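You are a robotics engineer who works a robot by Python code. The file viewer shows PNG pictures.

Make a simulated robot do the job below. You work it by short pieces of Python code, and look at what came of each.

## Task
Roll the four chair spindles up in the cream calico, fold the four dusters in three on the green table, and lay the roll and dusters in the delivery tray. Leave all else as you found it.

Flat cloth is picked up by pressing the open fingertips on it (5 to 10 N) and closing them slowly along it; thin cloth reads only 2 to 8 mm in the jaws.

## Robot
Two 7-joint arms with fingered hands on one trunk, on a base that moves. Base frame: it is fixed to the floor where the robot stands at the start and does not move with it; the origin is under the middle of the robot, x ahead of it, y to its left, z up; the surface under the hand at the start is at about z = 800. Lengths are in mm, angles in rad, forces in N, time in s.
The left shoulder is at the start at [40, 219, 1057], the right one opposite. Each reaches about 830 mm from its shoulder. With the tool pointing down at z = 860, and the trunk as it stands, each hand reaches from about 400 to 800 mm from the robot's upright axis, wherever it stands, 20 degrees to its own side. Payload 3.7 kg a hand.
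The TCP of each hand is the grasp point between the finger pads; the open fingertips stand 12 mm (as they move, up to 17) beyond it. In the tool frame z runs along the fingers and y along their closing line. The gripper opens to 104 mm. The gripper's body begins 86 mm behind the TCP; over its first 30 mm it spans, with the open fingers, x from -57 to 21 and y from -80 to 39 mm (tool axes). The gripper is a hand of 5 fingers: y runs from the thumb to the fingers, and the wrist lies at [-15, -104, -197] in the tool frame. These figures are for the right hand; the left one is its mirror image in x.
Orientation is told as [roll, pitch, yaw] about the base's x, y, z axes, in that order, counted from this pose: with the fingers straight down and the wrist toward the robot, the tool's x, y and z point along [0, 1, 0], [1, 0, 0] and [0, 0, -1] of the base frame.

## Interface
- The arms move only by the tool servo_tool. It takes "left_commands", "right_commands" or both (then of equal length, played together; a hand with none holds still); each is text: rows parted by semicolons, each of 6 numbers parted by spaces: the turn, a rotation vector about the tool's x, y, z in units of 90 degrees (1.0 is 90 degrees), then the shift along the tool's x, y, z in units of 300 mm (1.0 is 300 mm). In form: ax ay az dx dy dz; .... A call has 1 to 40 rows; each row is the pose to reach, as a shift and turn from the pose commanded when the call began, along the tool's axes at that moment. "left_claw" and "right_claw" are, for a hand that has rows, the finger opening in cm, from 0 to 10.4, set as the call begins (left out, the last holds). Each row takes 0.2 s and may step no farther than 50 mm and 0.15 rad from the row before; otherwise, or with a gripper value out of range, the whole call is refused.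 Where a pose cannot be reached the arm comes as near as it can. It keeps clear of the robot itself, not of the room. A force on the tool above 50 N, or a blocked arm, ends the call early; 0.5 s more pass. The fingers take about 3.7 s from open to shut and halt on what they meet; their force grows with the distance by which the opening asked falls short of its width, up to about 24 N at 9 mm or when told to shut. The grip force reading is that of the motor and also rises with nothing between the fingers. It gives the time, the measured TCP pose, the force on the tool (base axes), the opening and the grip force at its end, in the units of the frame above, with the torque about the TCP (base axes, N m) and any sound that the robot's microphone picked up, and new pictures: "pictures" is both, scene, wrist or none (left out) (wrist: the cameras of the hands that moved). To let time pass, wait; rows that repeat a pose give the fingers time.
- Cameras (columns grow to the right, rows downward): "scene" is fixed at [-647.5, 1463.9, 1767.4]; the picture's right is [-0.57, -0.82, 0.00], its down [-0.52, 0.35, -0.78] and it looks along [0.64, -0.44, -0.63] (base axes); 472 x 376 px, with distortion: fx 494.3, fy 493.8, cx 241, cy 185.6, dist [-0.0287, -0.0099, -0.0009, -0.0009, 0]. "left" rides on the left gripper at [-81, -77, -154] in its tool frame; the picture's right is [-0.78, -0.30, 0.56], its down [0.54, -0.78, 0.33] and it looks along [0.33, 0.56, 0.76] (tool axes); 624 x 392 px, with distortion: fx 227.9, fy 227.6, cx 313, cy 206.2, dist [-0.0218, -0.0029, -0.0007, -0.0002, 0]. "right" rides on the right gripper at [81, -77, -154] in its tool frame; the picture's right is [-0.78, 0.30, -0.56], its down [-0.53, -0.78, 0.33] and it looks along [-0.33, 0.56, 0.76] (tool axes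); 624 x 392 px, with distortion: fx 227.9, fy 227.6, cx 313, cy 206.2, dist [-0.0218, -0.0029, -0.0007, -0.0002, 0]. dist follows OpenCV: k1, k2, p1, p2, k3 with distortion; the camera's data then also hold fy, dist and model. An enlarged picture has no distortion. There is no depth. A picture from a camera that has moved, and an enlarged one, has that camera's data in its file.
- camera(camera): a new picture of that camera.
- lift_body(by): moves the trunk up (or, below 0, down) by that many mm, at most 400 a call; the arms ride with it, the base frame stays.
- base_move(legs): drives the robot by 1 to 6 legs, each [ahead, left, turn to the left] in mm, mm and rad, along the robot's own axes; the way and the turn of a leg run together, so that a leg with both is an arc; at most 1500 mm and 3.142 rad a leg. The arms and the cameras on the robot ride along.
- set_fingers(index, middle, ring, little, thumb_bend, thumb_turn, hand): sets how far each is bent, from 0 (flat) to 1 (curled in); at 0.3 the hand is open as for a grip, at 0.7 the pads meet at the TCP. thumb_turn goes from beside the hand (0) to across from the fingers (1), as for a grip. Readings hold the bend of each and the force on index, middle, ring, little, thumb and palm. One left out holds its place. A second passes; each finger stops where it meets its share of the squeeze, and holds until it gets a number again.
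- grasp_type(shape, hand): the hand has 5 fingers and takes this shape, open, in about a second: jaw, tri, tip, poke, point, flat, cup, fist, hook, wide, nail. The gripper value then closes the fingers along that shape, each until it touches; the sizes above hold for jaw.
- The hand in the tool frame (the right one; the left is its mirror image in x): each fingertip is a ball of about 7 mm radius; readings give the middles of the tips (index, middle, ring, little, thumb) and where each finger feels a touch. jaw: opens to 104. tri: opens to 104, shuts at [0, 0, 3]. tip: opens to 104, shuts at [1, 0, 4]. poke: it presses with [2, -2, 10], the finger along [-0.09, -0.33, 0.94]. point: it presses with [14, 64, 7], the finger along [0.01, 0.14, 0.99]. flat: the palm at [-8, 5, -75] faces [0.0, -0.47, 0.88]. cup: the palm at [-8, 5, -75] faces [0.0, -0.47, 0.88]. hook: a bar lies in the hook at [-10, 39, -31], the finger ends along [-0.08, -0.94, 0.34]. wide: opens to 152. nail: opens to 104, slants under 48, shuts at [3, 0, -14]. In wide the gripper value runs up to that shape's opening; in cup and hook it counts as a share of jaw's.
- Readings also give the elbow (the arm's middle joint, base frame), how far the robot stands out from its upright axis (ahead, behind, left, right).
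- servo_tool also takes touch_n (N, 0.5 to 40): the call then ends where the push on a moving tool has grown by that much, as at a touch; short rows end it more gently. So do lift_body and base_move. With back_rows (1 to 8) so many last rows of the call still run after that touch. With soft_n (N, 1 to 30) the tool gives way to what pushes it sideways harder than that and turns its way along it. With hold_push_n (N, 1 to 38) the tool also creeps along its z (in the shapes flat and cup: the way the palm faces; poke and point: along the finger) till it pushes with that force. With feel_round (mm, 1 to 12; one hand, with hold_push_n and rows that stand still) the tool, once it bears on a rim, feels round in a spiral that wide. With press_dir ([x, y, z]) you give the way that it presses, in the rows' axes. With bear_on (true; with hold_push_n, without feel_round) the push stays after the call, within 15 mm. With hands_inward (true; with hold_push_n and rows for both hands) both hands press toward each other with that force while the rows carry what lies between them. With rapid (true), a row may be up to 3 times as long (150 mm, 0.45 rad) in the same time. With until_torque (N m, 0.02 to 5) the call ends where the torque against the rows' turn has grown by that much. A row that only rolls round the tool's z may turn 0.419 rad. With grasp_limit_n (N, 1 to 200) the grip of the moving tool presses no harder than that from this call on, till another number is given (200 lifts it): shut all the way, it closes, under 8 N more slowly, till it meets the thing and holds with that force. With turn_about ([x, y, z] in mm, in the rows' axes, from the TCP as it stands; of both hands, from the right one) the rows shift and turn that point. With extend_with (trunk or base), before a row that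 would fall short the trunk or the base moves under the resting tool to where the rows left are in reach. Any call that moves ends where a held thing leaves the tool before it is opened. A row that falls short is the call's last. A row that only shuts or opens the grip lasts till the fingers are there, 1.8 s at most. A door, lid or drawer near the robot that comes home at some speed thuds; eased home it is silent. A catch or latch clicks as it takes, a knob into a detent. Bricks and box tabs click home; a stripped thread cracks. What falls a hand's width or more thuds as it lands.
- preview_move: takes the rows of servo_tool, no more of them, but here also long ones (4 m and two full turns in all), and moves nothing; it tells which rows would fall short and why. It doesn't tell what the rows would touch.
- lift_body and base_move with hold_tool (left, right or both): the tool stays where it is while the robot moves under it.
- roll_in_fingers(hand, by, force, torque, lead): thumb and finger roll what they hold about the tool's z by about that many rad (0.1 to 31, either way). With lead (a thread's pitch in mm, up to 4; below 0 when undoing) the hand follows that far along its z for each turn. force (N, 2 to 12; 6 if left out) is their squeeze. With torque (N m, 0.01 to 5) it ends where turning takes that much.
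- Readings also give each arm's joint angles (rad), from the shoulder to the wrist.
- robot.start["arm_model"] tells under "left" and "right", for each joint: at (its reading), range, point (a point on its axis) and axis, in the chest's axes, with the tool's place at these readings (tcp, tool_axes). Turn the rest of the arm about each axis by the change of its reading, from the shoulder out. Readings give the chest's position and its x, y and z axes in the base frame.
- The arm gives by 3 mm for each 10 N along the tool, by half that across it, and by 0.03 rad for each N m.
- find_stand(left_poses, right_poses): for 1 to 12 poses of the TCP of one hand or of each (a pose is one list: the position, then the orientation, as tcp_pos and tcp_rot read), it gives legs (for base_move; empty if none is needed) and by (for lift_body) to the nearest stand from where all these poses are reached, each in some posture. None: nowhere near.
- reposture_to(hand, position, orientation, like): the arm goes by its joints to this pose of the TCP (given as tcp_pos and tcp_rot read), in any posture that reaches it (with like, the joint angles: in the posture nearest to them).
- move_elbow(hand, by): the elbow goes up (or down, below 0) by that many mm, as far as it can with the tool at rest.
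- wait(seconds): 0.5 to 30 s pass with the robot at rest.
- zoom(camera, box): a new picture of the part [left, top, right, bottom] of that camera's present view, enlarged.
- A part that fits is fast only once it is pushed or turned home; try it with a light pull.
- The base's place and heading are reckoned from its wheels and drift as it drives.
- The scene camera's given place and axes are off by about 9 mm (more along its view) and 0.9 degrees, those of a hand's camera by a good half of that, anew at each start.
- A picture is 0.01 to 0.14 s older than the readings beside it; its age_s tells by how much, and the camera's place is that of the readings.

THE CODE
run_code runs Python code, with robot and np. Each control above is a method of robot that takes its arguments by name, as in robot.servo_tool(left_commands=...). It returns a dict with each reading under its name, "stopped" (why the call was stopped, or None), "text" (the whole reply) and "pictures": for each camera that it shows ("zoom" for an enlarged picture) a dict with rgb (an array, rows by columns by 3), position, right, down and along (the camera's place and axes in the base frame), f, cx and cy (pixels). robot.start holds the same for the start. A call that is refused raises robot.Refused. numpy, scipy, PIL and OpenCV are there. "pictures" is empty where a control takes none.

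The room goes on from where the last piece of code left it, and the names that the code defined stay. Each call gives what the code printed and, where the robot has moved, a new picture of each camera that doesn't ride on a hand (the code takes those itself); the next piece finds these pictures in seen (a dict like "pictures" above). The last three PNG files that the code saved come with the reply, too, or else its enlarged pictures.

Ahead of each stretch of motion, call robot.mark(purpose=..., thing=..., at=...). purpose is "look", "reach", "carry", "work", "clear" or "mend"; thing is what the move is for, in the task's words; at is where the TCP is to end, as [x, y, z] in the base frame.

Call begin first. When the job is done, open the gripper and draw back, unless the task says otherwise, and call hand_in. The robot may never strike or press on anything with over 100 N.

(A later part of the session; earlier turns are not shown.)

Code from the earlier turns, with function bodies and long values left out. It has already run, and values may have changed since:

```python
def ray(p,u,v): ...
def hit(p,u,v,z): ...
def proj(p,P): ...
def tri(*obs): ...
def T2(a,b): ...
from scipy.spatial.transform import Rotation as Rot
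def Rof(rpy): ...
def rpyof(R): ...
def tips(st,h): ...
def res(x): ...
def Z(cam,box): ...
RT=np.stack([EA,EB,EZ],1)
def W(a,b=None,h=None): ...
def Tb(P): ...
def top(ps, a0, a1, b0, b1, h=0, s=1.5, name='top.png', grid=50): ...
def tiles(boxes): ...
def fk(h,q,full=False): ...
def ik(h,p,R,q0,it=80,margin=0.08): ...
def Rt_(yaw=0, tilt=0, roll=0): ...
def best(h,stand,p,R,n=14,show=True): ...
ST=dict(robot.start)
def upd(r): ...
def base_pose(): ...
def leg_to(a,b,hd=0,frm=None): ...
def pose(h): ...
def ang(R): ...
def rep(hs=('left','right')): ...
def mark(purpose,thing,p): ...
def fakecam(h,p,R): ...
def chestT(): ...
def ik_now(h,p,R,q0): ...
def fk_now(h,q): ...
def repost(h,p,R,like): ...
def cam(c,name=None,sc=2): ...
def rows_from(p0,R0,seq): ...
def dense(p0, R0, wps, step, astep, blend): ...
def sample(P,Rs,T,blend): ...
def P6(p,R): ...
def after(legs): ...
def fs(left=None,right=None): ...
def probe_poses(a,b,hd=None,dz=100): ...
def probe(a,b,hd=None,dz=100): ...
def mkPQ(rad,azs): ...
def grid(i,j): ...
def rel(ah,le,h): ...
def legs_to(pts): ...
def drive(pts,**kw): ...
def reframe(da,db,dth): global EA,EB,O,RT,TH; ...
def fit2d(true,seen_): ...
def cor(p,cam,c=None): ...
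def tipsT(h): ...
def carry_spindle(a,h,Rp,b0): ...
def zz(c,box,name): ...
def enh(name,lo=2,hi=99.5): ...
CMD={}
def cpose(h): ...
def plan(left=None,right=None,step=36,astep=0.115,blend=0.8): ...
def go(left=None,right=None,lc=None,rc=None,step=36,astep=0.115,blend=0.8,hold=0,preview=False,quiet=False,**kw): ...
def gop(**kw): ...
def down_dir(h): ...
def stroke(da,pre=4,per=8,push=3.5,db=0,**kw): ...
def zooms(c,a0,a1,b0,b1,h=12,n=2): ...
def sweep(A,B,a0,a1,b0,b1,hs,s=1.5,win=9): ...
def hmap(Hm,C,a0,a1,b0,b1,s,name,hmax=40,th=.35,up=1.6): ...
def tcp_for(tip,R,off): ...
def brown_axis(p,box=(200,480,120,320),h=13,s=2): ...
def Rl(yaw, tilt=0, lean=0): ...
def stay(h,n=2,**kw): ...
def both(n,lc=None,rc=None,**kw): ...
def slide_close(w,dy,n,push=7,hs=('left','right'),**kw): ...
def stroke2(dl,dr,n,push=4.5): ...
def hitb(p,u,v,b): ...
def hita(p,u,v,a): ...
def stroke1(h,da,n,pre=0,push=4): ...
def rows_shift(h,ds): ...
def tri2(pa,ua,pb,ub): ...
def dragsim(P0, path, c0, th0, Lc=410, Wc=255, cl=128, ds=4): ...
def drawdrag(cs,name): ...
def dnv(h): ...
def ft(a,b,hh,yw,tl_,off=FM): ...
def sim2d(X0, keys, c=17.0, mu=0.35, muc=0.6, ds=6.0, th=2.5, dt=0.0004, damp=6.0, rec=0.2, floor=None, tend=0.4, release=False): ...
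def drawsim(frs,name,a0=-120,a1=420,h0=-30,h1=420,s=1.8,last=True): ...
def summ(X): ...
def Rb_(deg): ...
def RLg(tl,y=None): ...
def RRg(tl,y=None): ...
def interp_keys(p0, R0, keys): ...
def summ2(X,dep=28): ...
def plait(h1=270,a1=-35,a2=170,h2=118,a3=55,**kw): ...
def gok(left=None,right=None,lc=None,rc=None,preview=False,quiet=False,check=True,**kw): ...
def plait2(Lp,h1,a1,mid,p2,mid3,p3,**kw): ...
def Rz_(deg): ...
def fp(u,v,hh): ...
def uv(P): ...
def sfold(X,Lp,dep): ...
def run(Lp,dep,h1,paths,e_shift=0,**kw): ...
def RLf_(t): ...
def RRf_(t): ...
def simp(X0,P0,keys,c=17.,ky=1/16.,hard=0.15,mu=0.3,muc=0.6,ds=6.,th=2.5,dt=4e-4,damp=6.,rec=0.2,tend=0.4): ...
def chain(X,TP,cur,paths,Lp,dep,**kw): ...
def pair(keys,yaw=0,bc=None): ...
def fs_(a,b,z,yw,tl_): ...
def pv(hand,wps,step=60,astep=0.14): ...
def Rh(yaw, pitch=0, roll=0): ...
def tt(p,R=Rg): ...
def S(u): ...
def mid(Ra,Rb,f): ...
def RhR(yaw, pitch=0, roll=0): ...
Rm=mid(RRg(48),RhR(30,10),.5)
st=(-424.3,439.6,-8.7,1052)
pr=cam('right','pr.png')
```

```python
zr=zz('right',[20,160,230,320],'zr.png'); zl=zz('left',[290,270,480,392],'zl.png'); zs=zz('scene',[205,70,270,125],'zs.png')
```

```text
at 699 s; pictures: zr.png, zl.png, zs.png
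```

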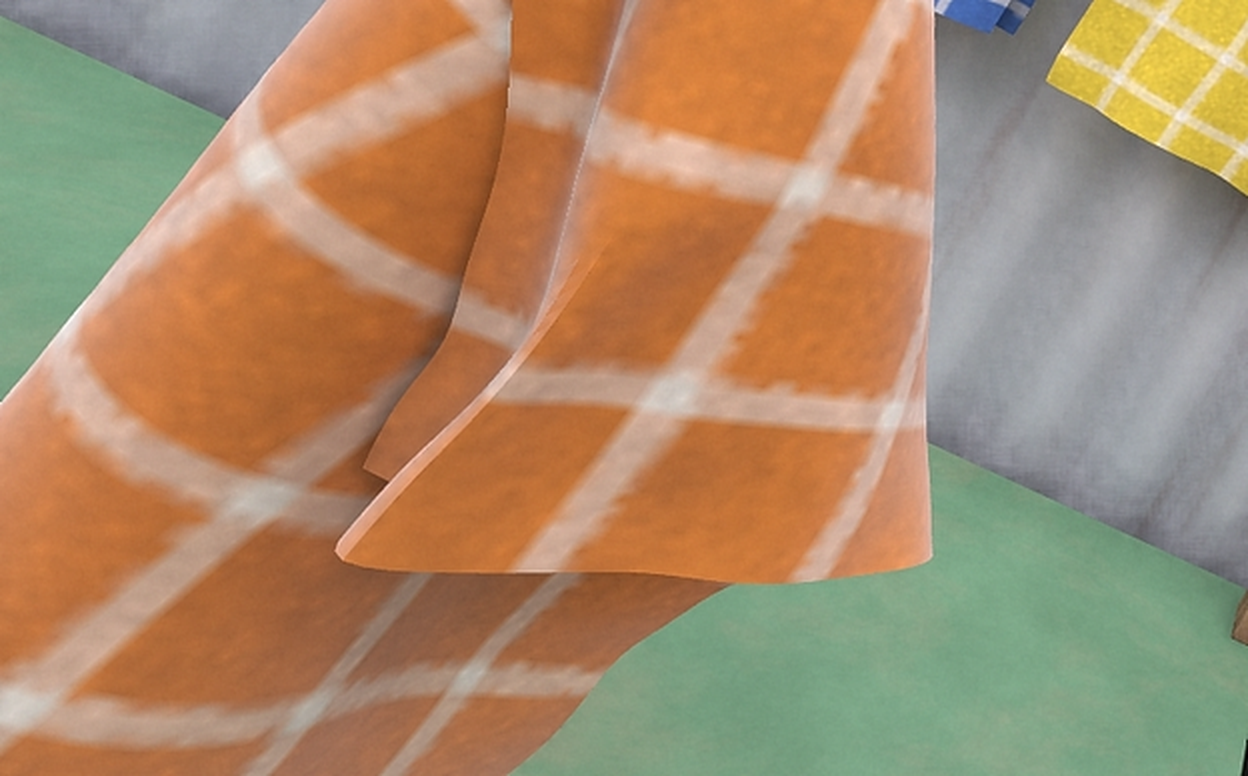

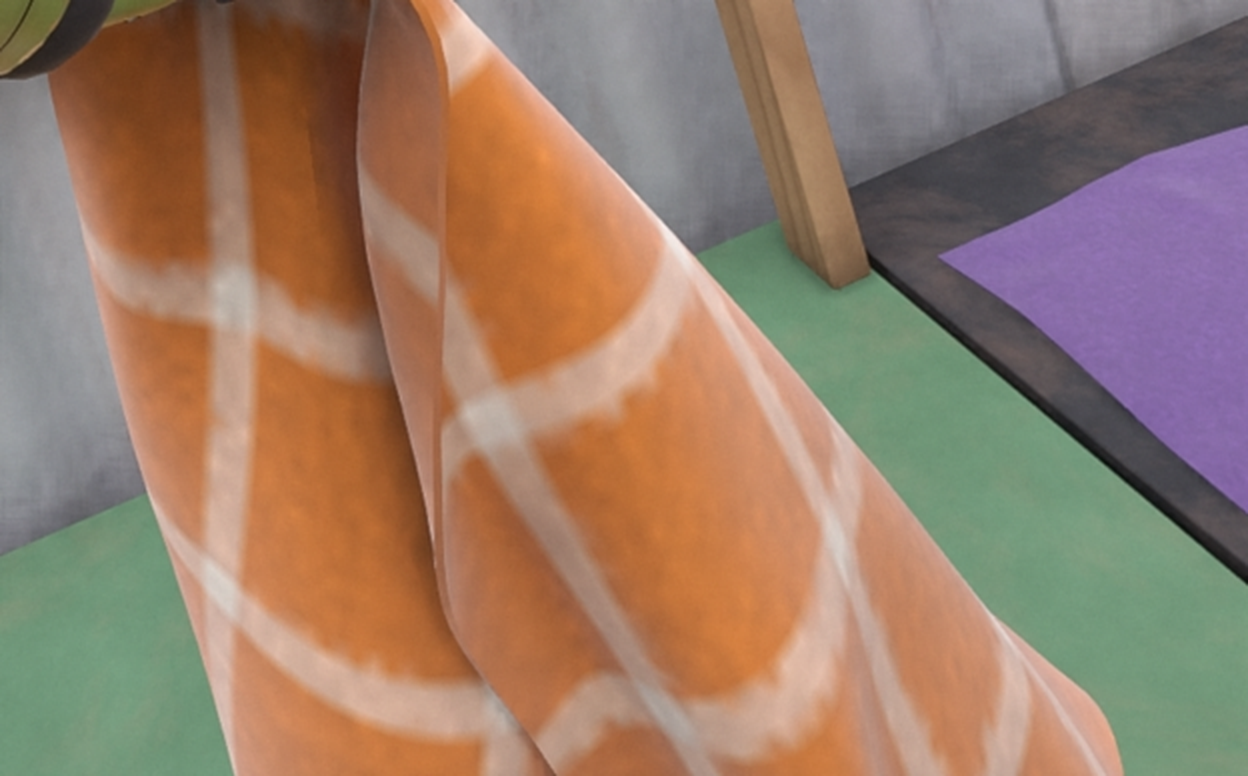

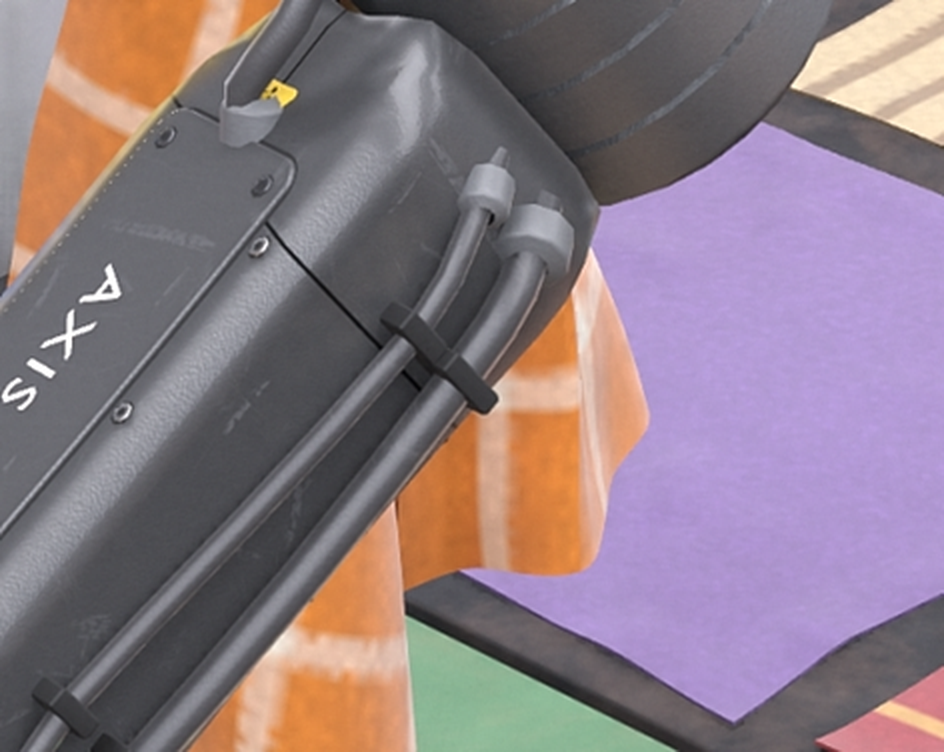

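```python
print('s3c1',tri2(zl,(492,420),pr,(258,270)))
print('s2c1',tri2(zl,(672,718),zr,(597,140)))
print('s3c2',tri2(zl,(838,540),pr,(358,308)))
print('s2c2',tri2(zl,(1012,680),zr,(808,190)))
print('body',tri2(zl,(225,595),zr,(258,165)),tri2(zl,(497,715),zr,(495,40)),tri2(zl,(225,595),pr,(160,290)),tri2(zl,(497,715),zr,(258,165)))
# PnP-like fit of wing points with known spacings
P={'s2c1':(597,140),'s2c2':(808,190),'s1c2':(668,397),'s1c3':(893,413),'s1c1':(520,375),'e_c2':(540,570),'e_c3':(812,580),'e_c1':(338,552),'s1h':(455,312),'eh':(364,466),'s2h':(508,90)}
for k,u in P.items(): print(k,[hitb(zr,u[0]/2,u[1]/2,b).round(0) for b in (235,250,265,280)])
print(Tb(zr['position']))
```

```text
s3c1 (array([118., 273., 370.]), 4.7)
s2c1 (array([114., 264., 323.]), 4.5)
s3c2 (array([ 94., 235., 372.]), 23.5)
s2c2 (array([ 93., 226., 338.]), 5.3)
body (array([164., 327., 290.]), 57.2) (array([117., 286., 331.]), 5.9) (array([145., 319., 335.]), 12.3) (array([111., 292., 313.]), 41.1)
s2c1 [array([ 54., 235., 350.]), array([ 83., 250., 336.]), array([112., 265., 323.]), array([140., 280., 309.])]
s2c2 [array([124., 235., 327.]), array([166., 250., 309.]), array([208., 265., 291.]), array([250., 280., 273.])]
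s1c2 [array([110., 235., 283.]), array([150., 250., 257.]), array([189., 265., 230.]), array([229., 280., 204.])]
s1c3 [array([290., 235., 194.]), array([364., 250., 150.]), array([438., 265., 107.]), array([512., 280.,  63.])]
s1c1 [array([ 62., 235., 309.]), array([ 93., 250., 287.]), array([123., 265., 266.]), array([153., 280., 245.])]
e_c2 [array([ 95., 235., 252.]), array([132., 250., 219.]), array([169., 265., 187.]), array([206., 280., 155.])]
e_c3 [array([307., 235., 105.]), array([384., 250.,  45.]), array([462., 265., -15.]), array([539., 280., -76.])]
e_c1 [array([ 43., 235., 290.]), array([ 70., 250., 265.]), array([ 96., 265., 239.]), array([123., 280., 214.])]
s1h [array([ 43., 235., 326.]), array([ 70., 250., 308.]), array([ 97., 265., 290.]), array([124., 280., 272.])]
eh [array([ 41., 235., 305.]), array([ 67., 250., 282.]), array([ 93., 265., 260.]), array([119., 280., 238.])]
s2h [array([ 35., 235., 359.]), array([ 60., 250., 348.]), array([ 85., 265., 336.]), array([110., 280., 324.])]
[-96.04698075 156.68989776 420.64556694]
at 699 s; pictures: none, as the robot has not moved
```

```python
print('s3c2',tri2(zl,(680,262),pr,(358,308)))
print('s2c2',tri2(zl,(838,540),zr,(808,190)))
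print('s1c3',tri2(zl,(1012,650),zr,(893,413)))
def rayT(p,u):
    o,d=ray(p,u[0]/2,u[1]/2); d=d@RT; return Tb(o),d/np.linalg.norm(d)
def atdist(p,u,Q,dist):
    o,d=rayT(p,u); t=(np.array(Q)-o)@d; e=np.linalg.norm(o+d*t-Q); k=np.sqrt(max(0,dist**2-e**2)); return (o+d*(t-k)).round(0),(o+d*(t+k)).round(0),round(e,1)
print('s1c1',atdist(zr,(520,372),(114,264,323),45))
print('s1c2',atdist(zr,(668,397),(146,243,318),45))
for u in [(492,390),(492,570),(585,570),(648,415),(405,590),(600,480)]:
    print(u,[hitb(zs,(u[0]+60)/2,u[1]/2,b).round(0) for b in (210,230,250,270)])
```

```text
s3c2 (array([130., 238., 373.]), 0.9)
s2c2 (array([121., 233., 330.]), 4.0)
s1c3 (array([138., 204., 283.]), 0.6)
s1c1 (array([ 85., 247., 293.]), array([104., 256., 280.]), np.float64(43.3))
s1c2 (array([120., 239., 277.]), array([120., 239., 277.]), np.float64(49.1))
(492, 390) [array([144., 210., 250.]), array([125., 230., 266.]), array([106., 250., 281.]), array([ 88., 270., 297.])]
(492, 570) [array([144., 210., 206.]), array([125., 230., 223.]), array([106., 250., 239.]), array([ 87., 270., 255.])]
(585, 570) [array([117., 210., 217.]), array([ 99., 230., 234.]), array([ 80., 250., 250.]), array([ 62., 270., 266.])]
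(648, 415) [array([100., 210., 262.]), array([ 82., 230., 277.]), array([ 64., 250., 292.]), array([ 46., 270., 307.])]
(405, 590) [array([171., 210., 190.]), array([151., 230., 207.]), array([132., 250., 224.]), array([112., 270., 241.])]
(600, 480) [array([113., 210., 241.]), array([ 95., 230., 257.]), array([ 76., 250., 272.]), array([ 58., 270., 288.])]
at 699 s; pictures: none, as the robot has not moved
```

```python
RL2=Rz_(58)@RLg(48)
print(pv('left',[((135,372,447),RL2)]))
q0=np.array(ST['right_joint angles']); c,Rc=chestT()
for p,R in [((75,262,240),RhR(30,18))]:
    q1,e1,e2,P=ik_now('right',p,R,[0.4,0.1,-0.1,2.2,0,-0.8,2.0]); print(q1.round(2),e1,e2)
    for s in np.linspace(0,1,11):
        t,Rt,P,A=fk('right',q0+(q1-q0)*s,True); print(round(s,1),Tb(c+Rc@t).round(0),'elbow',Tb(c+Rc@P[3]).round(0),'wrist',Tb(c+Rc@P[5]).round(0))
```

```text
8 rows every row is in reach
[ 0.2  -0.14 -0.27  2.24 -0.42 -0.66  1.95] 0.011809263727952242 3.408091070573372e-05
0.0 [ 74.  99. 374.] elbow [-383.  -87.  345.] wrist [-139.   55.  426.]
0.1 [ 54.   9. 346.] elbow [-427. -100.  298.] wrist [-165.   -2.  388.]
0.2 [ 30. -56. 302.] elbow [-461. -100.  242.] wrist [-190.  -41.  338.]
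0.3 [ 10. -93. 247.] elbow [-484.  -88.  181.] wrist [-209.  -61.  281.]
0.4 [  -0. -100.  190.] elbow [-493.  -64.  120.] wrist [-218.  -58.  222.]
0.5 [  3. -78. 140.] elbow [-488.  -29.   61.] wrist [-214.  -36.  168.]
0.6 [ 19. -32. 106.] elbow [-470.   15.   11.] wrist [-201.    6.  126.]
0.7 [42. 33. 97.] elbow [-443.   68.  -27.] wrist [-180.   62.  103.]
0.8 [ 64. 110. 117.] elbow [-409.  126.  -51.] wrist [-158.  127.  102.]
0.9 [ 78. 189. 166.] elbow [-371.  188.  -59.] wrist [-141.  195.  123.]
1.0 [ 75. 262. 240.] elbow [-335.  251.  -50.] wrist [-136.  261.  165.]
at 699 s; pictures: scene
```

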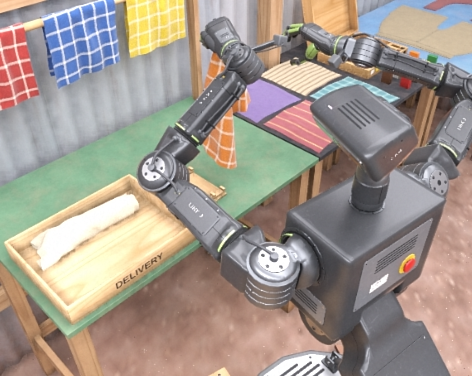

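```python
r=gok(left=[(9,(135,372,447),RL2)])
mark('reach','orange duster',(70,265,240))
try:
    r=repost('right',(70,265,240),RhR(30,18),[0.4,0.25,-0.3,2.2,-0.4,-0.8,2.2]); CMD.pop('right',None); rep()
except robot.Refused as e: print(e)
pl=cam('left','pl.png'); pr=cam('right','pr.png'); zs=zz('scene',[120,20,280,150],'zs.png')
```

```text
9 rows ['every row is in reach']
t 701.0 stopped None base [-424.3  439.5   -8.7] chest 1052.1
  left [134.9 371.8 447.2] [ 53.9  48.4 -26.8] F [ 1.3 -0.7  2.6] w 0.0 gf 11.9 ff [0.0, 0.1, 0.0, 0.0, 0.1, 0.1] q [ 2.24 -0.11 -1.7   1.18  0.68 -2.    1.8 ]
it found no way there; nothing moved
at 703 s; pictures: scene, pl.png, pr.png, zs.png
```

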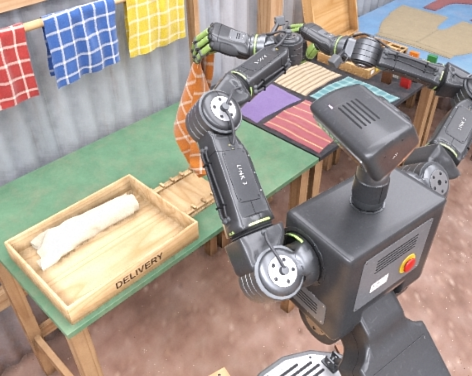

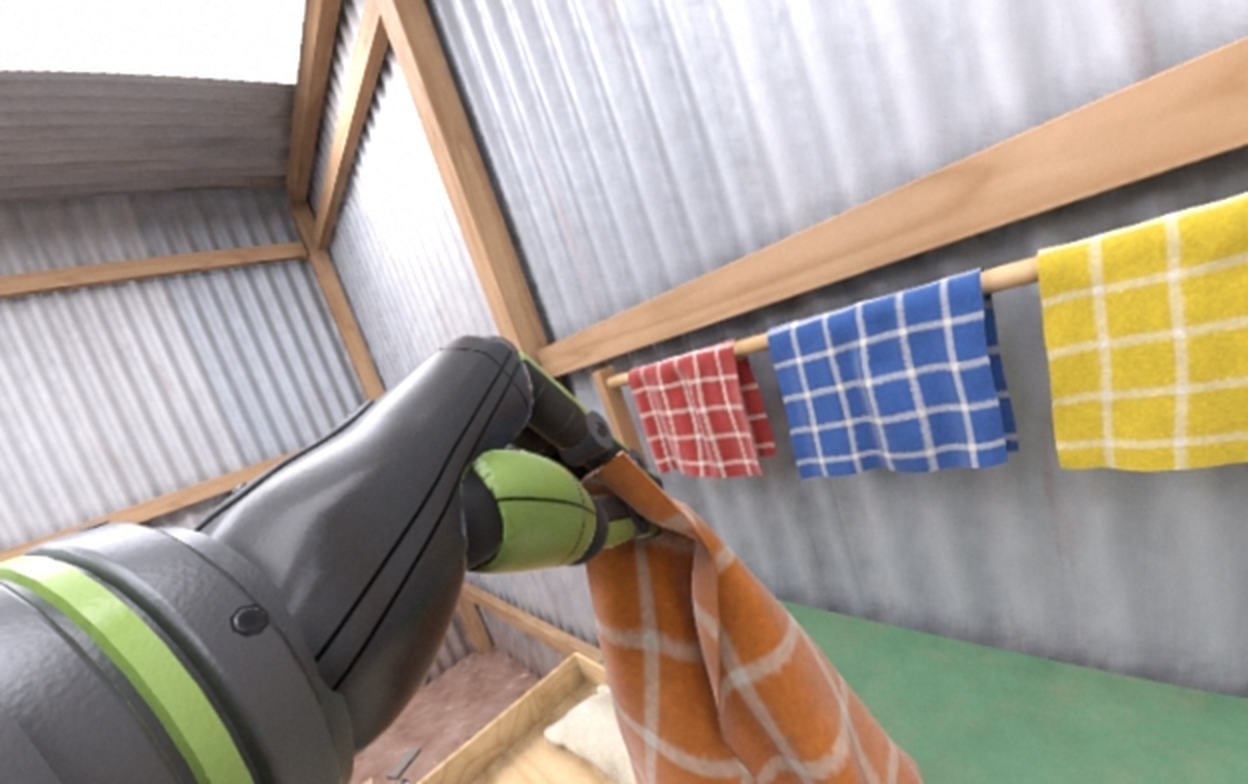

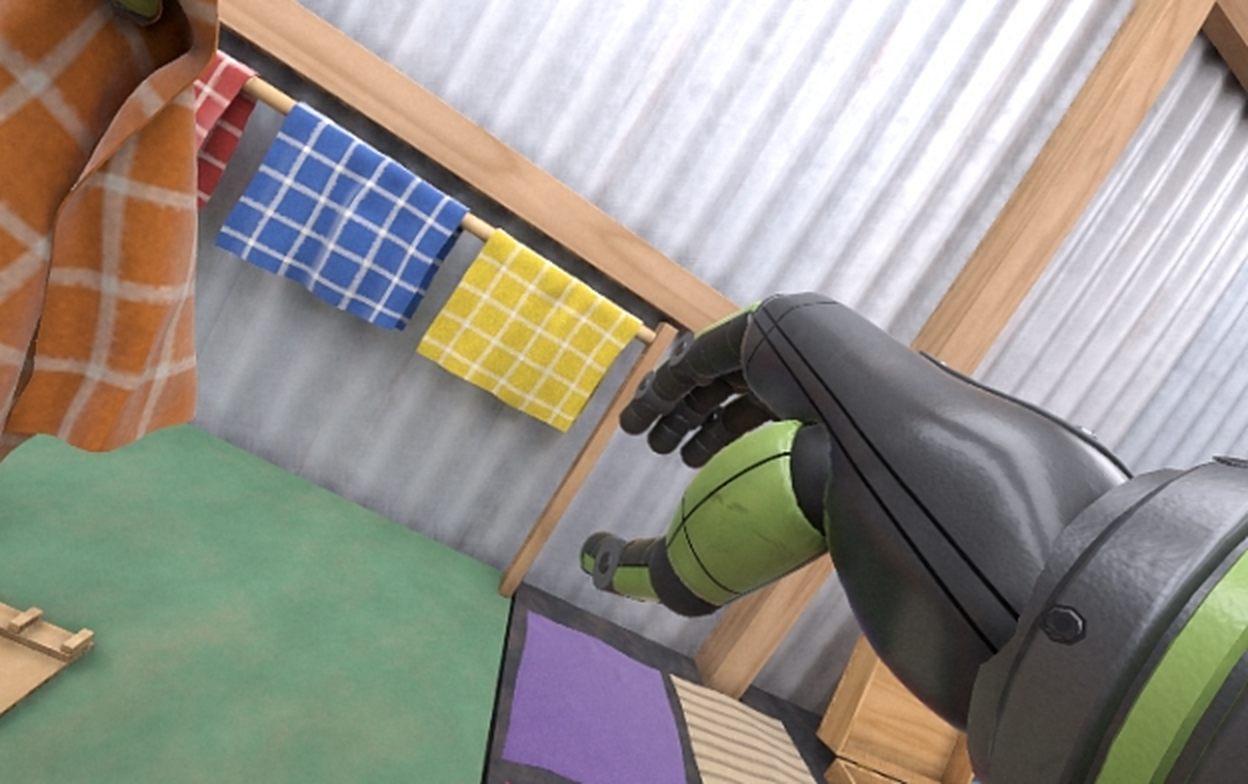

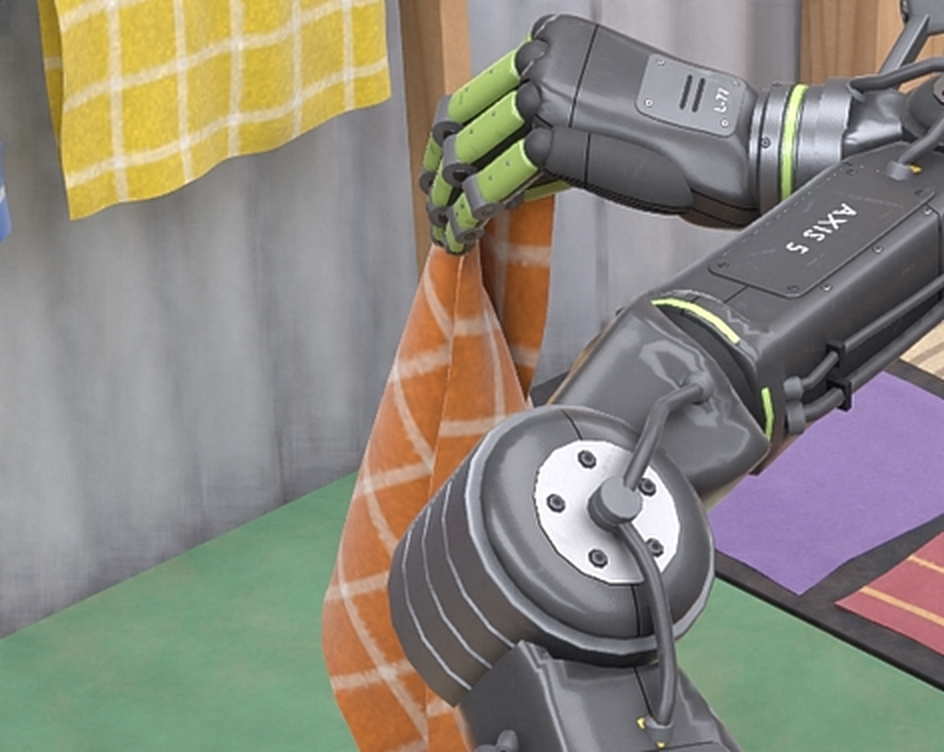

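```python
zr0=zz('right',[0,100,130,240],'zr0.png')
q0=np.array(ST['right_joint angles']); c,Rc=chestT(); pA=pose('right')[0]
def jpath(h,q0,q1):
    T=np.array([Tb(c+Rc@fk(h,q0+(q1-q0)*s)[0]) for s in np.linspace(0,1,15)])
    d=T[-1]-T[0]; L=np.linalg.norm(d); u=d/max(L,1e-6); t=np.clip((T-T[0])@u,0,L)
    return np.linalg.norm(T-T[0]-t[:,None]*u,axis=1).max(), min(T[0,2],T[-1,2])-T[:,2].min(), T
res_=[]
for p,R in [((70,265,240),RhR(30,18)),((60,200,200),RhR(25,0)),((60,150,220),Rm),((70,100,300),Rm),((70,200,250),Rm),((75,100,300),RRg(48)),((75,180,200),RRg(70)),((60,60,220),Rm)]:
    o=best('right',st,p,R,n=30,show=False)
    for m,q,e in o:
        if q[1]<1.57 and m>0.1:
            dv,sk,T=jpath('right',q0,q)
            res_.append((max(dv/200,sk/50),p,q.round(2),round(dv),round(sk),R))
res_.sort(key=lambda t:t[0])
seenp={}
for x in res_:
    if seenp.get(x[1],0)<3: print(round(x[0],2),x[1:5]); seenp[x[1]]=seenp.get(x[1],0)+1
```

```text
0.2 ((60, 60, 220), array([ 0.64,  1.48, -0.74,  2.13,  2.75,  0.45, -0.44]), 40, 0)
0.22 ((60, 60, 220), array([ 1.14,  1.5 , -1.26,  2.13,  2.68,  0.47, -0.33]), 43, 0)
0.22 ((60, 60, 220), array([ 1.23,  1.5 , -1.36,  2.13,  2.68,  0.47, -0.32]), 45, 0)
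0.3 ((60, 150, 220), array([ 1.96,  1.28, -2.17,  2.31,  2.75,  0.87, -0.31]), 59, 0)
0.3 ((60, 150, 220), array([ 1.92,  1.29, -2.13,  2.31,  2.76,  0.86, -0.33]), 59, 0)
0.3 ((60, 150, 220), array([ 1.93,  1.29, -2.13,  2.31,  2.76,  0.86, -0.33]), 59, 0)
0.32 ((75, 180, 200), array([ 0.94,  1.15, -1.18,  2.25,  2.42,  0.82, -1.25]), 64, 0)
0.32 ((75, 180, 200), array([ 0.94,  1.15, -1.18,  2.25,  2.42,  0.82, -1.25]), 64, 0)
0.32 ((75, 180, 200), array([ 0.87,  1.13, -1.1 ,  2.25,  2.43,  0.8 , -1.29]), 65, 0)
0.39 ((70, 265, 240), array([ 0.8 ,  0.66, -1.07,  2.27,  2.47,  1.3 , -0.09]), 79, 0)
0.43 ((70, 265, 240), array([ 0.66,  0.58, -0.92,  2.27,  2.45,  1.21, -0.21]), 86, 0)
0.45 ((70, 265, 240), array([ 0.61,  0.55, -0.86,  2.27,  2.45,  1.17, -0.26]), 90, 0)
0.59 ((70, 100, 300), array([ 0.78,  1.28, -0.52,  2.19,  0.33, -0.64,  1.96]), 118, 2)
0.59 ((70, 100, 300), array([ 0.78,  1.28, -0.52,  2.19,  0.34, -0.64,  1.96]), 118, 2)
0.6 ((70, 100, 300), array([ 1.07,  1.36, -0.87,  2.19,  0.23, -0.61,  2.16]), 120, 1)
0.69 ((75, 100, 300), array([ 1.35,  1.3 , -0.96,  2.11,  0.79, -0.71,  0.94]), 139, 2)
0.7 ((75, 100, 300), array([ 1.61,  1.33, -1.26,  2.11,  0.76, -0.66,  1.03]), 140, 1)
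0.7 ((75, 100, 300), array([ 1.65,  1.33, -1.3 ,  2.11,  0.75, -0.65,  1.04]), 140, 1)
0.84 ((70, 200, 250), array([ 1.15,  1.12, -1.14,  2.34, -0.08, -0.97,  2.3 ]), 167, 16)
0.84 ((70, 200, 250), array([ 0.93,  1.06, -0.88,  2.34, -0.04, -0.97,  2.14]), 168, 19)
0.84 ((70, 200, 250), array([ 0.9 ,  1.04, -0.84,  2.34, -0.03, -0.96,  2.12]), 169, 19)
1.13 ((60, 200, 200), array([ 0.55,  0.74, -0.71,  2.38, -0.34, -1.3 ,  2.63]), 226, 48)
1.4 ((60, 200, 200), array([ 1.64,  0.93, -1.94,  2.38, -0.22, -1.52, -2.9 ]), 280, 21)
1.4 ((60, 200, 200), array([ 1.64,  0.93, -1.95,  2.38, -0.22, -1.53, -2.9 ]), 280, 21)
at 705 s; pictures: zr0.png
```

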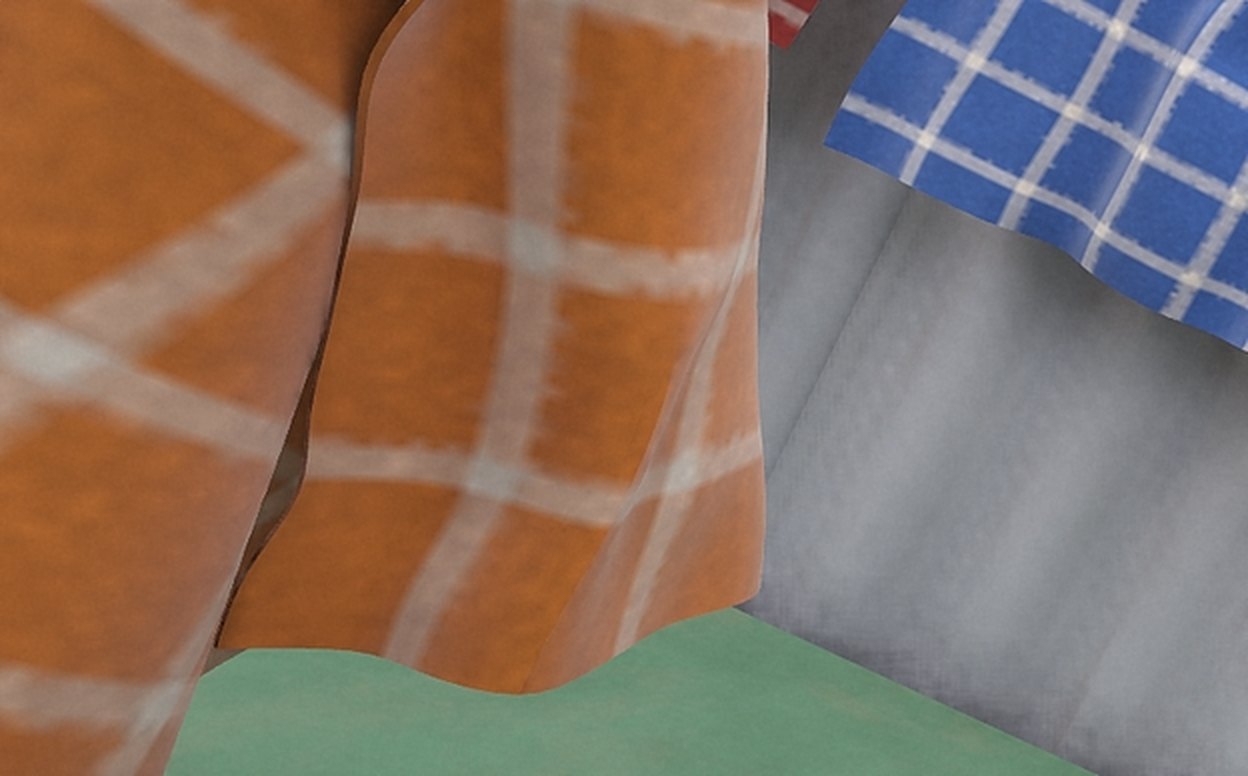

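```python
try:
    r=repost('right',(70,200,250),Rm,[0.9,1.04,-0.84,2.34,-0.03,-0.96,2.12]); CMD.pop('right',None); rep(['right'])
    r=gok(right=[(6,(85,272,235),RhR(32,20))])
except robot.Refused as e: print(e)
pr=cam('right','pr.png')
```

```text
t 708.5 stopped None base [-424.2  439.6   -8.7] chest 1052.9
  right [ 69.7 199.9 249.8] [-45.6  34.1  67.3] F [ 0.5 -0.6  1.8] w 43.3 gf 0.0 ff [0.1, 0.1, 0.0, 0.0, 0.0, 0.1] q [ 0.99  1.08 -0.95  2.32 -0.06 -0.96  2.2 ]
6 rows ['every row is in reach']
row 1 steps farther than a row can; nothing moved
at 709 s; pictures: scene, pr.png
```

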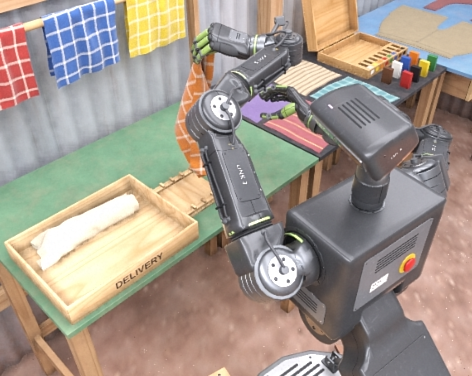

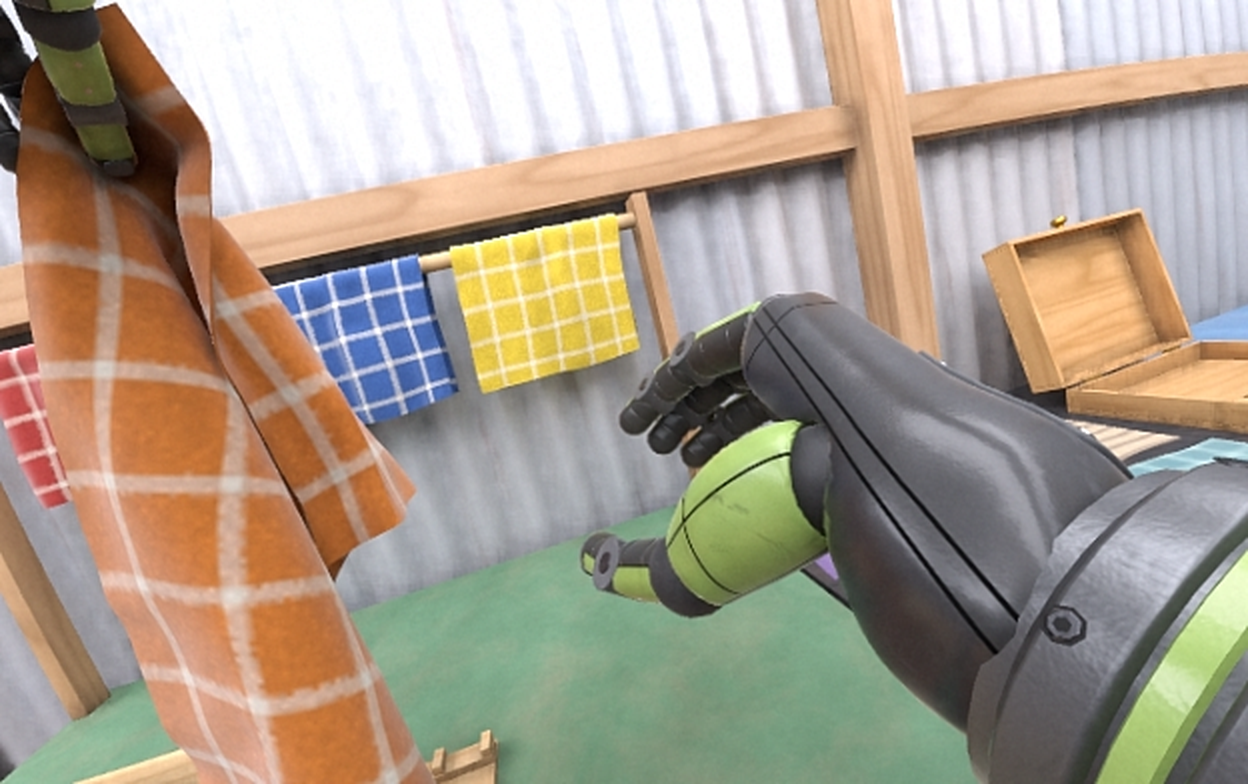

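```python
zr1=zz('right',[70,160,240,330],'zr1.png')
```

```text
at 709 s; pictures: zr1.png
```

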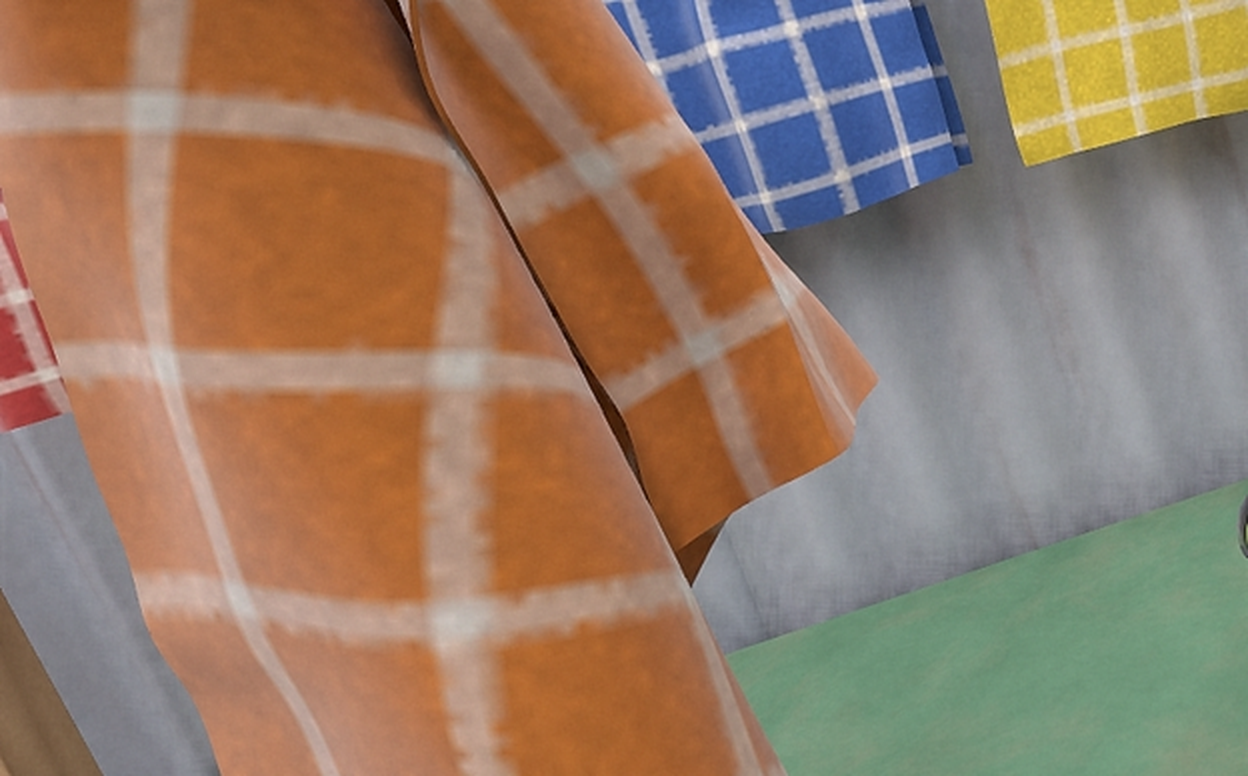

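```python
Q={'s1c2':((495,478),(706,345)),'s2c2':((535,245),(597,168)),'s1c3':((682,470),(790,295)),'e_c2':((402,660),(762,494)),'s1edge':((308,460),(615,395)),'s2edge':((353,222),(508,212)),
'corner':((218,645),(668,553)),'bulge':((520,693),(850,448)),'far':((758,592),(878,380)),'b1':((330,145),(462,165)),'b2':((60,355),(458,370)),'b3':((165,705),(688,590))}
for k,(a,b) in Q.items(): print(k,tri2(zr0,a,zr1,b))
print(Tb(zr1['position']))
p0,R0=pose('right'); thR=R0.T@(tipsT('right')[4]-p0); print(thR)
```

```text
s1c2 (array([148., 334., 277.]), 4.5)
s2c2 (array([144., 339., 321.]), 4.1)
s1c3 (array([172., 323., 280.]), 7.3)
e_c2 (array([144., 333., 240.]), 4.2)
s1edge (array([134., 349., 274.]), 4.3)
s2edge (array([130., 352., 317.]), 4.1)
corner (array([135., 351., 236.]), 3.4)
bulge (array([139., 310., 246.]), 6.2)
far (array([203., 320., 245.]), 7.1)
b1 (array([126., 354., 328.]), 4.7)
b2 (array([107., 356., 291.]), 2.9)
b3 (array([125., 345., 230.]), 4.3)
[-102.77678574  223.73543263  312.50183843]
[ -0.6 -29.9   3.1]
at 709 s; pictures: none, as the robot has not moved
```

```python
_gok=gok
def gok(left=None,right=None,**kw):
    # add rows where a segment would be too coarse (same count for both hands when their key counts match)
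    ks={h:(None if k is None else [list(x) for x in k]) for h,k in (('left',left),('right',right))}
    for h,k in ks.items():
        if k is None: continue
        p_,R_=cpose(h)
        for x in k:
            need=int(np.ceil(max(np.linalg.norm(np.array(x[1],float)-p_)/48,np.linalg.norm(Rot.from_matrix(R_.T@x[2]).as_rotvec())/0.145)))
            x[0]=max(x[0],need); p_,R_=np.array(x[1],float),x[2]
    if ks['left'] and ks['right'] and len(ks['left'])==len(ks['right']) and [x[0] for x in left]==[x[0] for x in right]:
        for x,y in zip(ks['left'],ks['right']): x[0]=y[0]=max(x[0],y[0])
    return _gok(left=ks['left'],right=ks['right'],**kw)
Rg2=RhR(12,32)
def tr(p,R): return np.array(p,float)-R@thR
r=gok(right=[(7,tr((125,305,205),RhR(14,22)),RhR(14,22)),(3,tr((152,343,218),Rg2),Rg2)])
pr=cam('right','pr.png'); zr=zz('right',[150,170,370,340],'zr.png'); zl=zz('left',[290,270,480,392],'zl.png')
```

```text
10 rows ['right hand would fall short: row 10 (row 10: joint 7 at its end (1 is at the shoulder); short by 17.0 mm and 0.087 rad; another posture of the arm reaches the last pose; with extend_with the robot looks for a place from which the rows are in reach)']
at 709 s; pictures: scene, pr.png, zr.png, zl.png
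```

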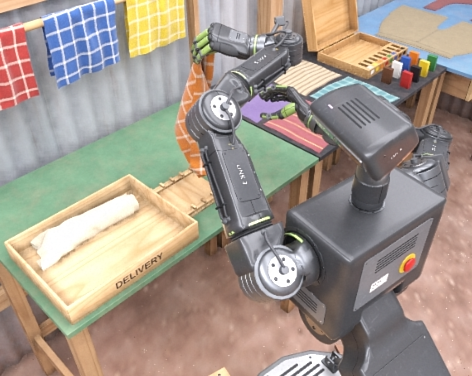

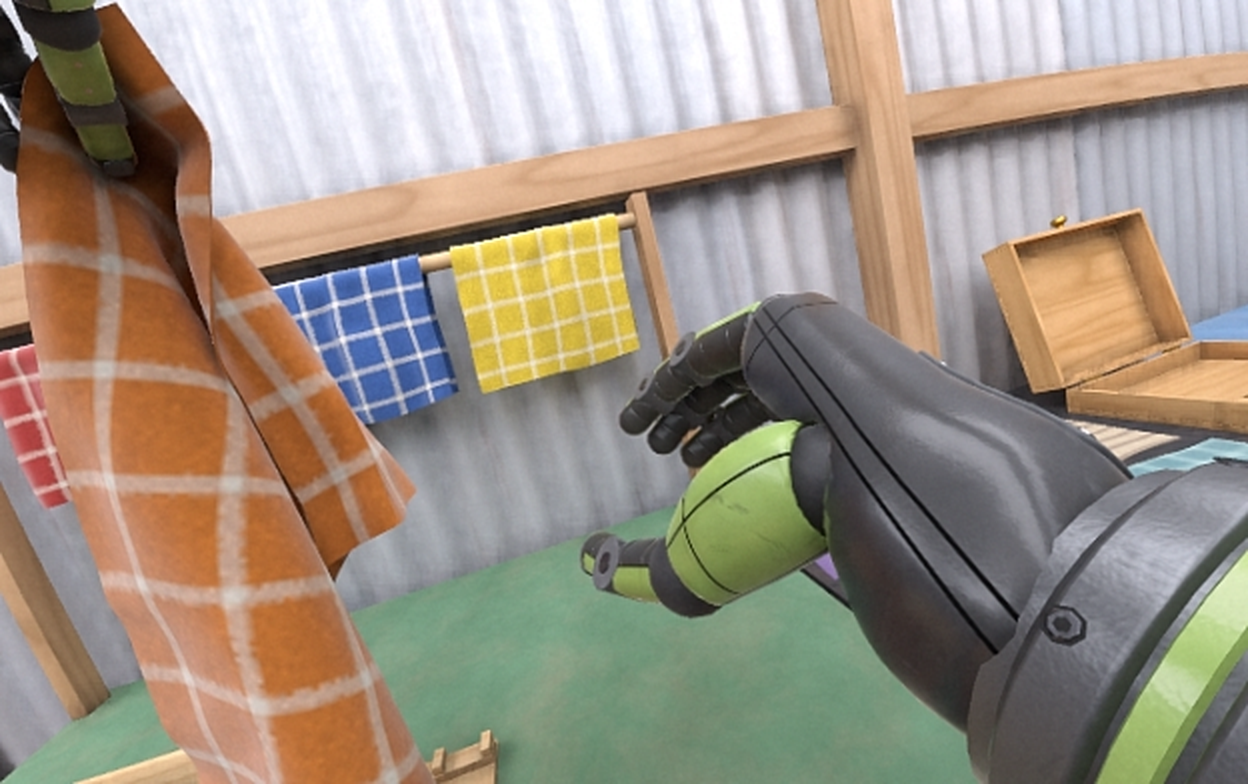

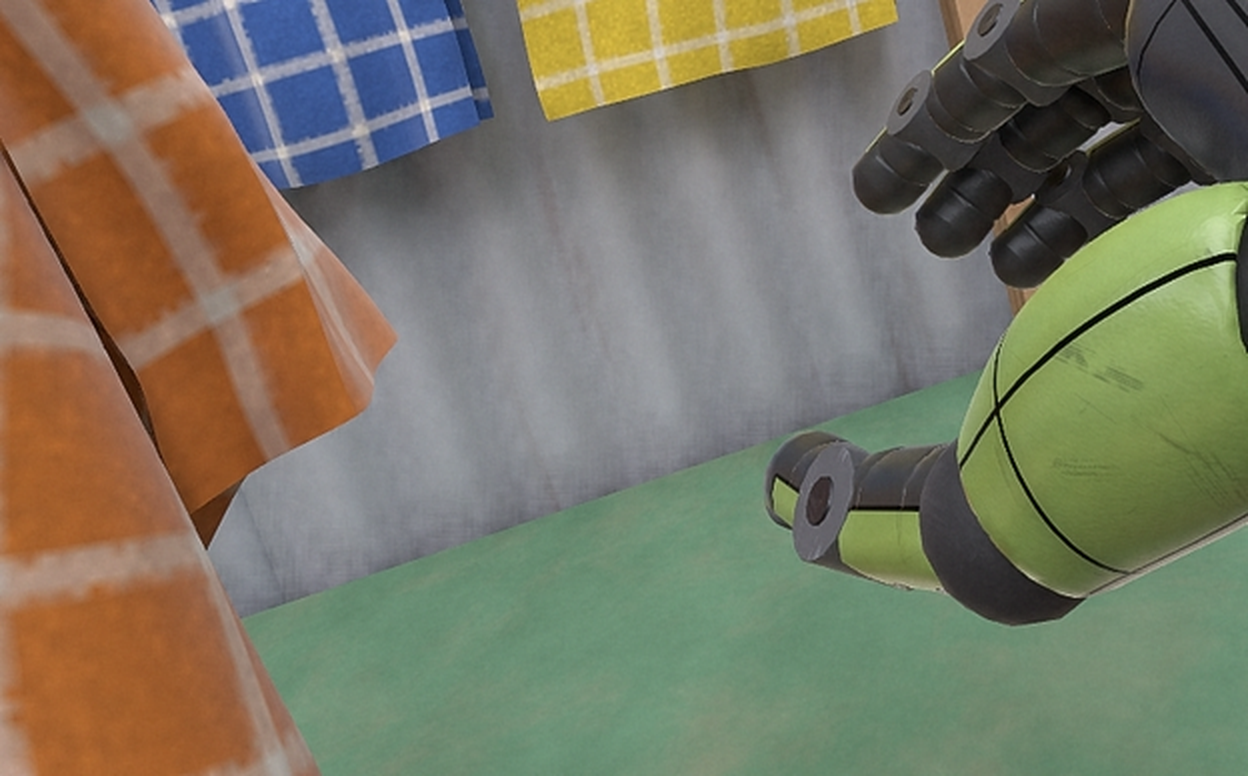

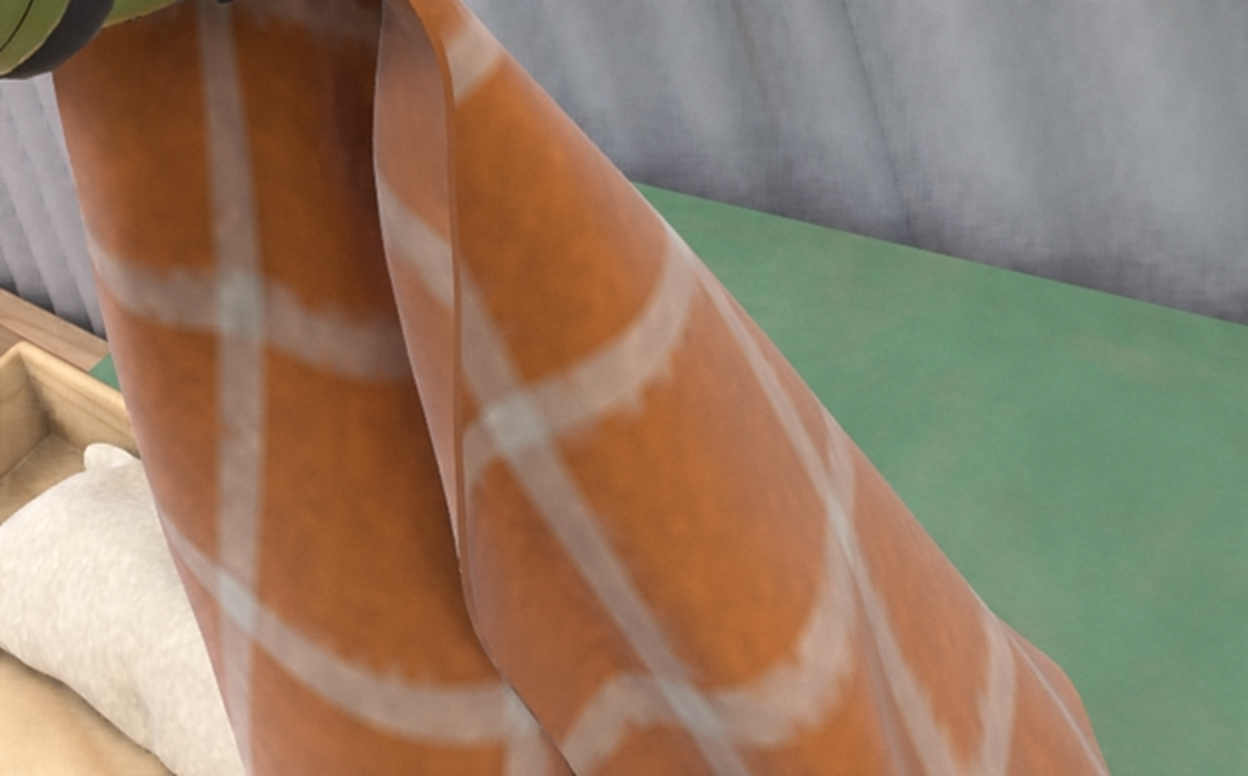

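```python
for yaw,pit,rol in [(12,32,-15),(12,25,-15),(10,30,-25),(15,25,0)]:
    R_=RhR(yaw,pit,rol); R1=RhR(yaw+2,pit-10,rol)
    print(yaw,pit,rol,pv('right',[(tr((125,305,205),R1),R1),(tr((152,346,218),R_),R_),(tr((156,346,275),R_),R_)],step=30))
```

```text
12 32 -15 11 rows right hand would fall short: row 9, 10 (row 9: joint 7 at its end (1 is at the shoulder); short by 26.0 mm and 0.087 rad; another posture of the arm r
12 25 -15 10 rows every row is in reach
10 30 -25 10 rows every row is in reach
15 25 0 11 rows every row is in reach
at 709 s; pictures: scene
```

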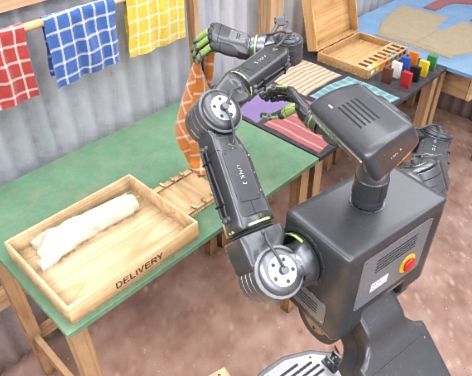

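```python
Rg2=RhR(12,24,-12); R1=RhR(14,15,-15)
r=gok(right=[(6,tr((125,305,205),R1),R1),(3,tr((152,347,216),Rg2),Rg2)])
if r: pr=cam('right','pr.png'); zr=zz('right',[150,170,370,340],'zr.png'); zl=zz('left',[290,270,480,392],'zl.png'); print(tipsT('right').round(0))
```

```text
9 rows ['every row is in reach']
t 711.0 stopped None base [-424.2  439.6   -8.7] chest 1052.8
  right [152.2 318.  220.8] [-82.8  11.3 114.5] F [1.5 0.6 2.5] w 43.3 gf 0.0 ff [0.0, 0.1, 0.0, 0.1, 0.1, 0.0] q [ 0.76  0.15 -1.03  1.63 -1.24 -1.35  3.01]
[[156. 291. 234.]
 [164. 290. 218.]
 [168. 285. 202.]
 [163. 279. 184.]
 [152. 348. 216.]]
at 713 s; pictures: scene, pr.png, zr.png, zl.png
```

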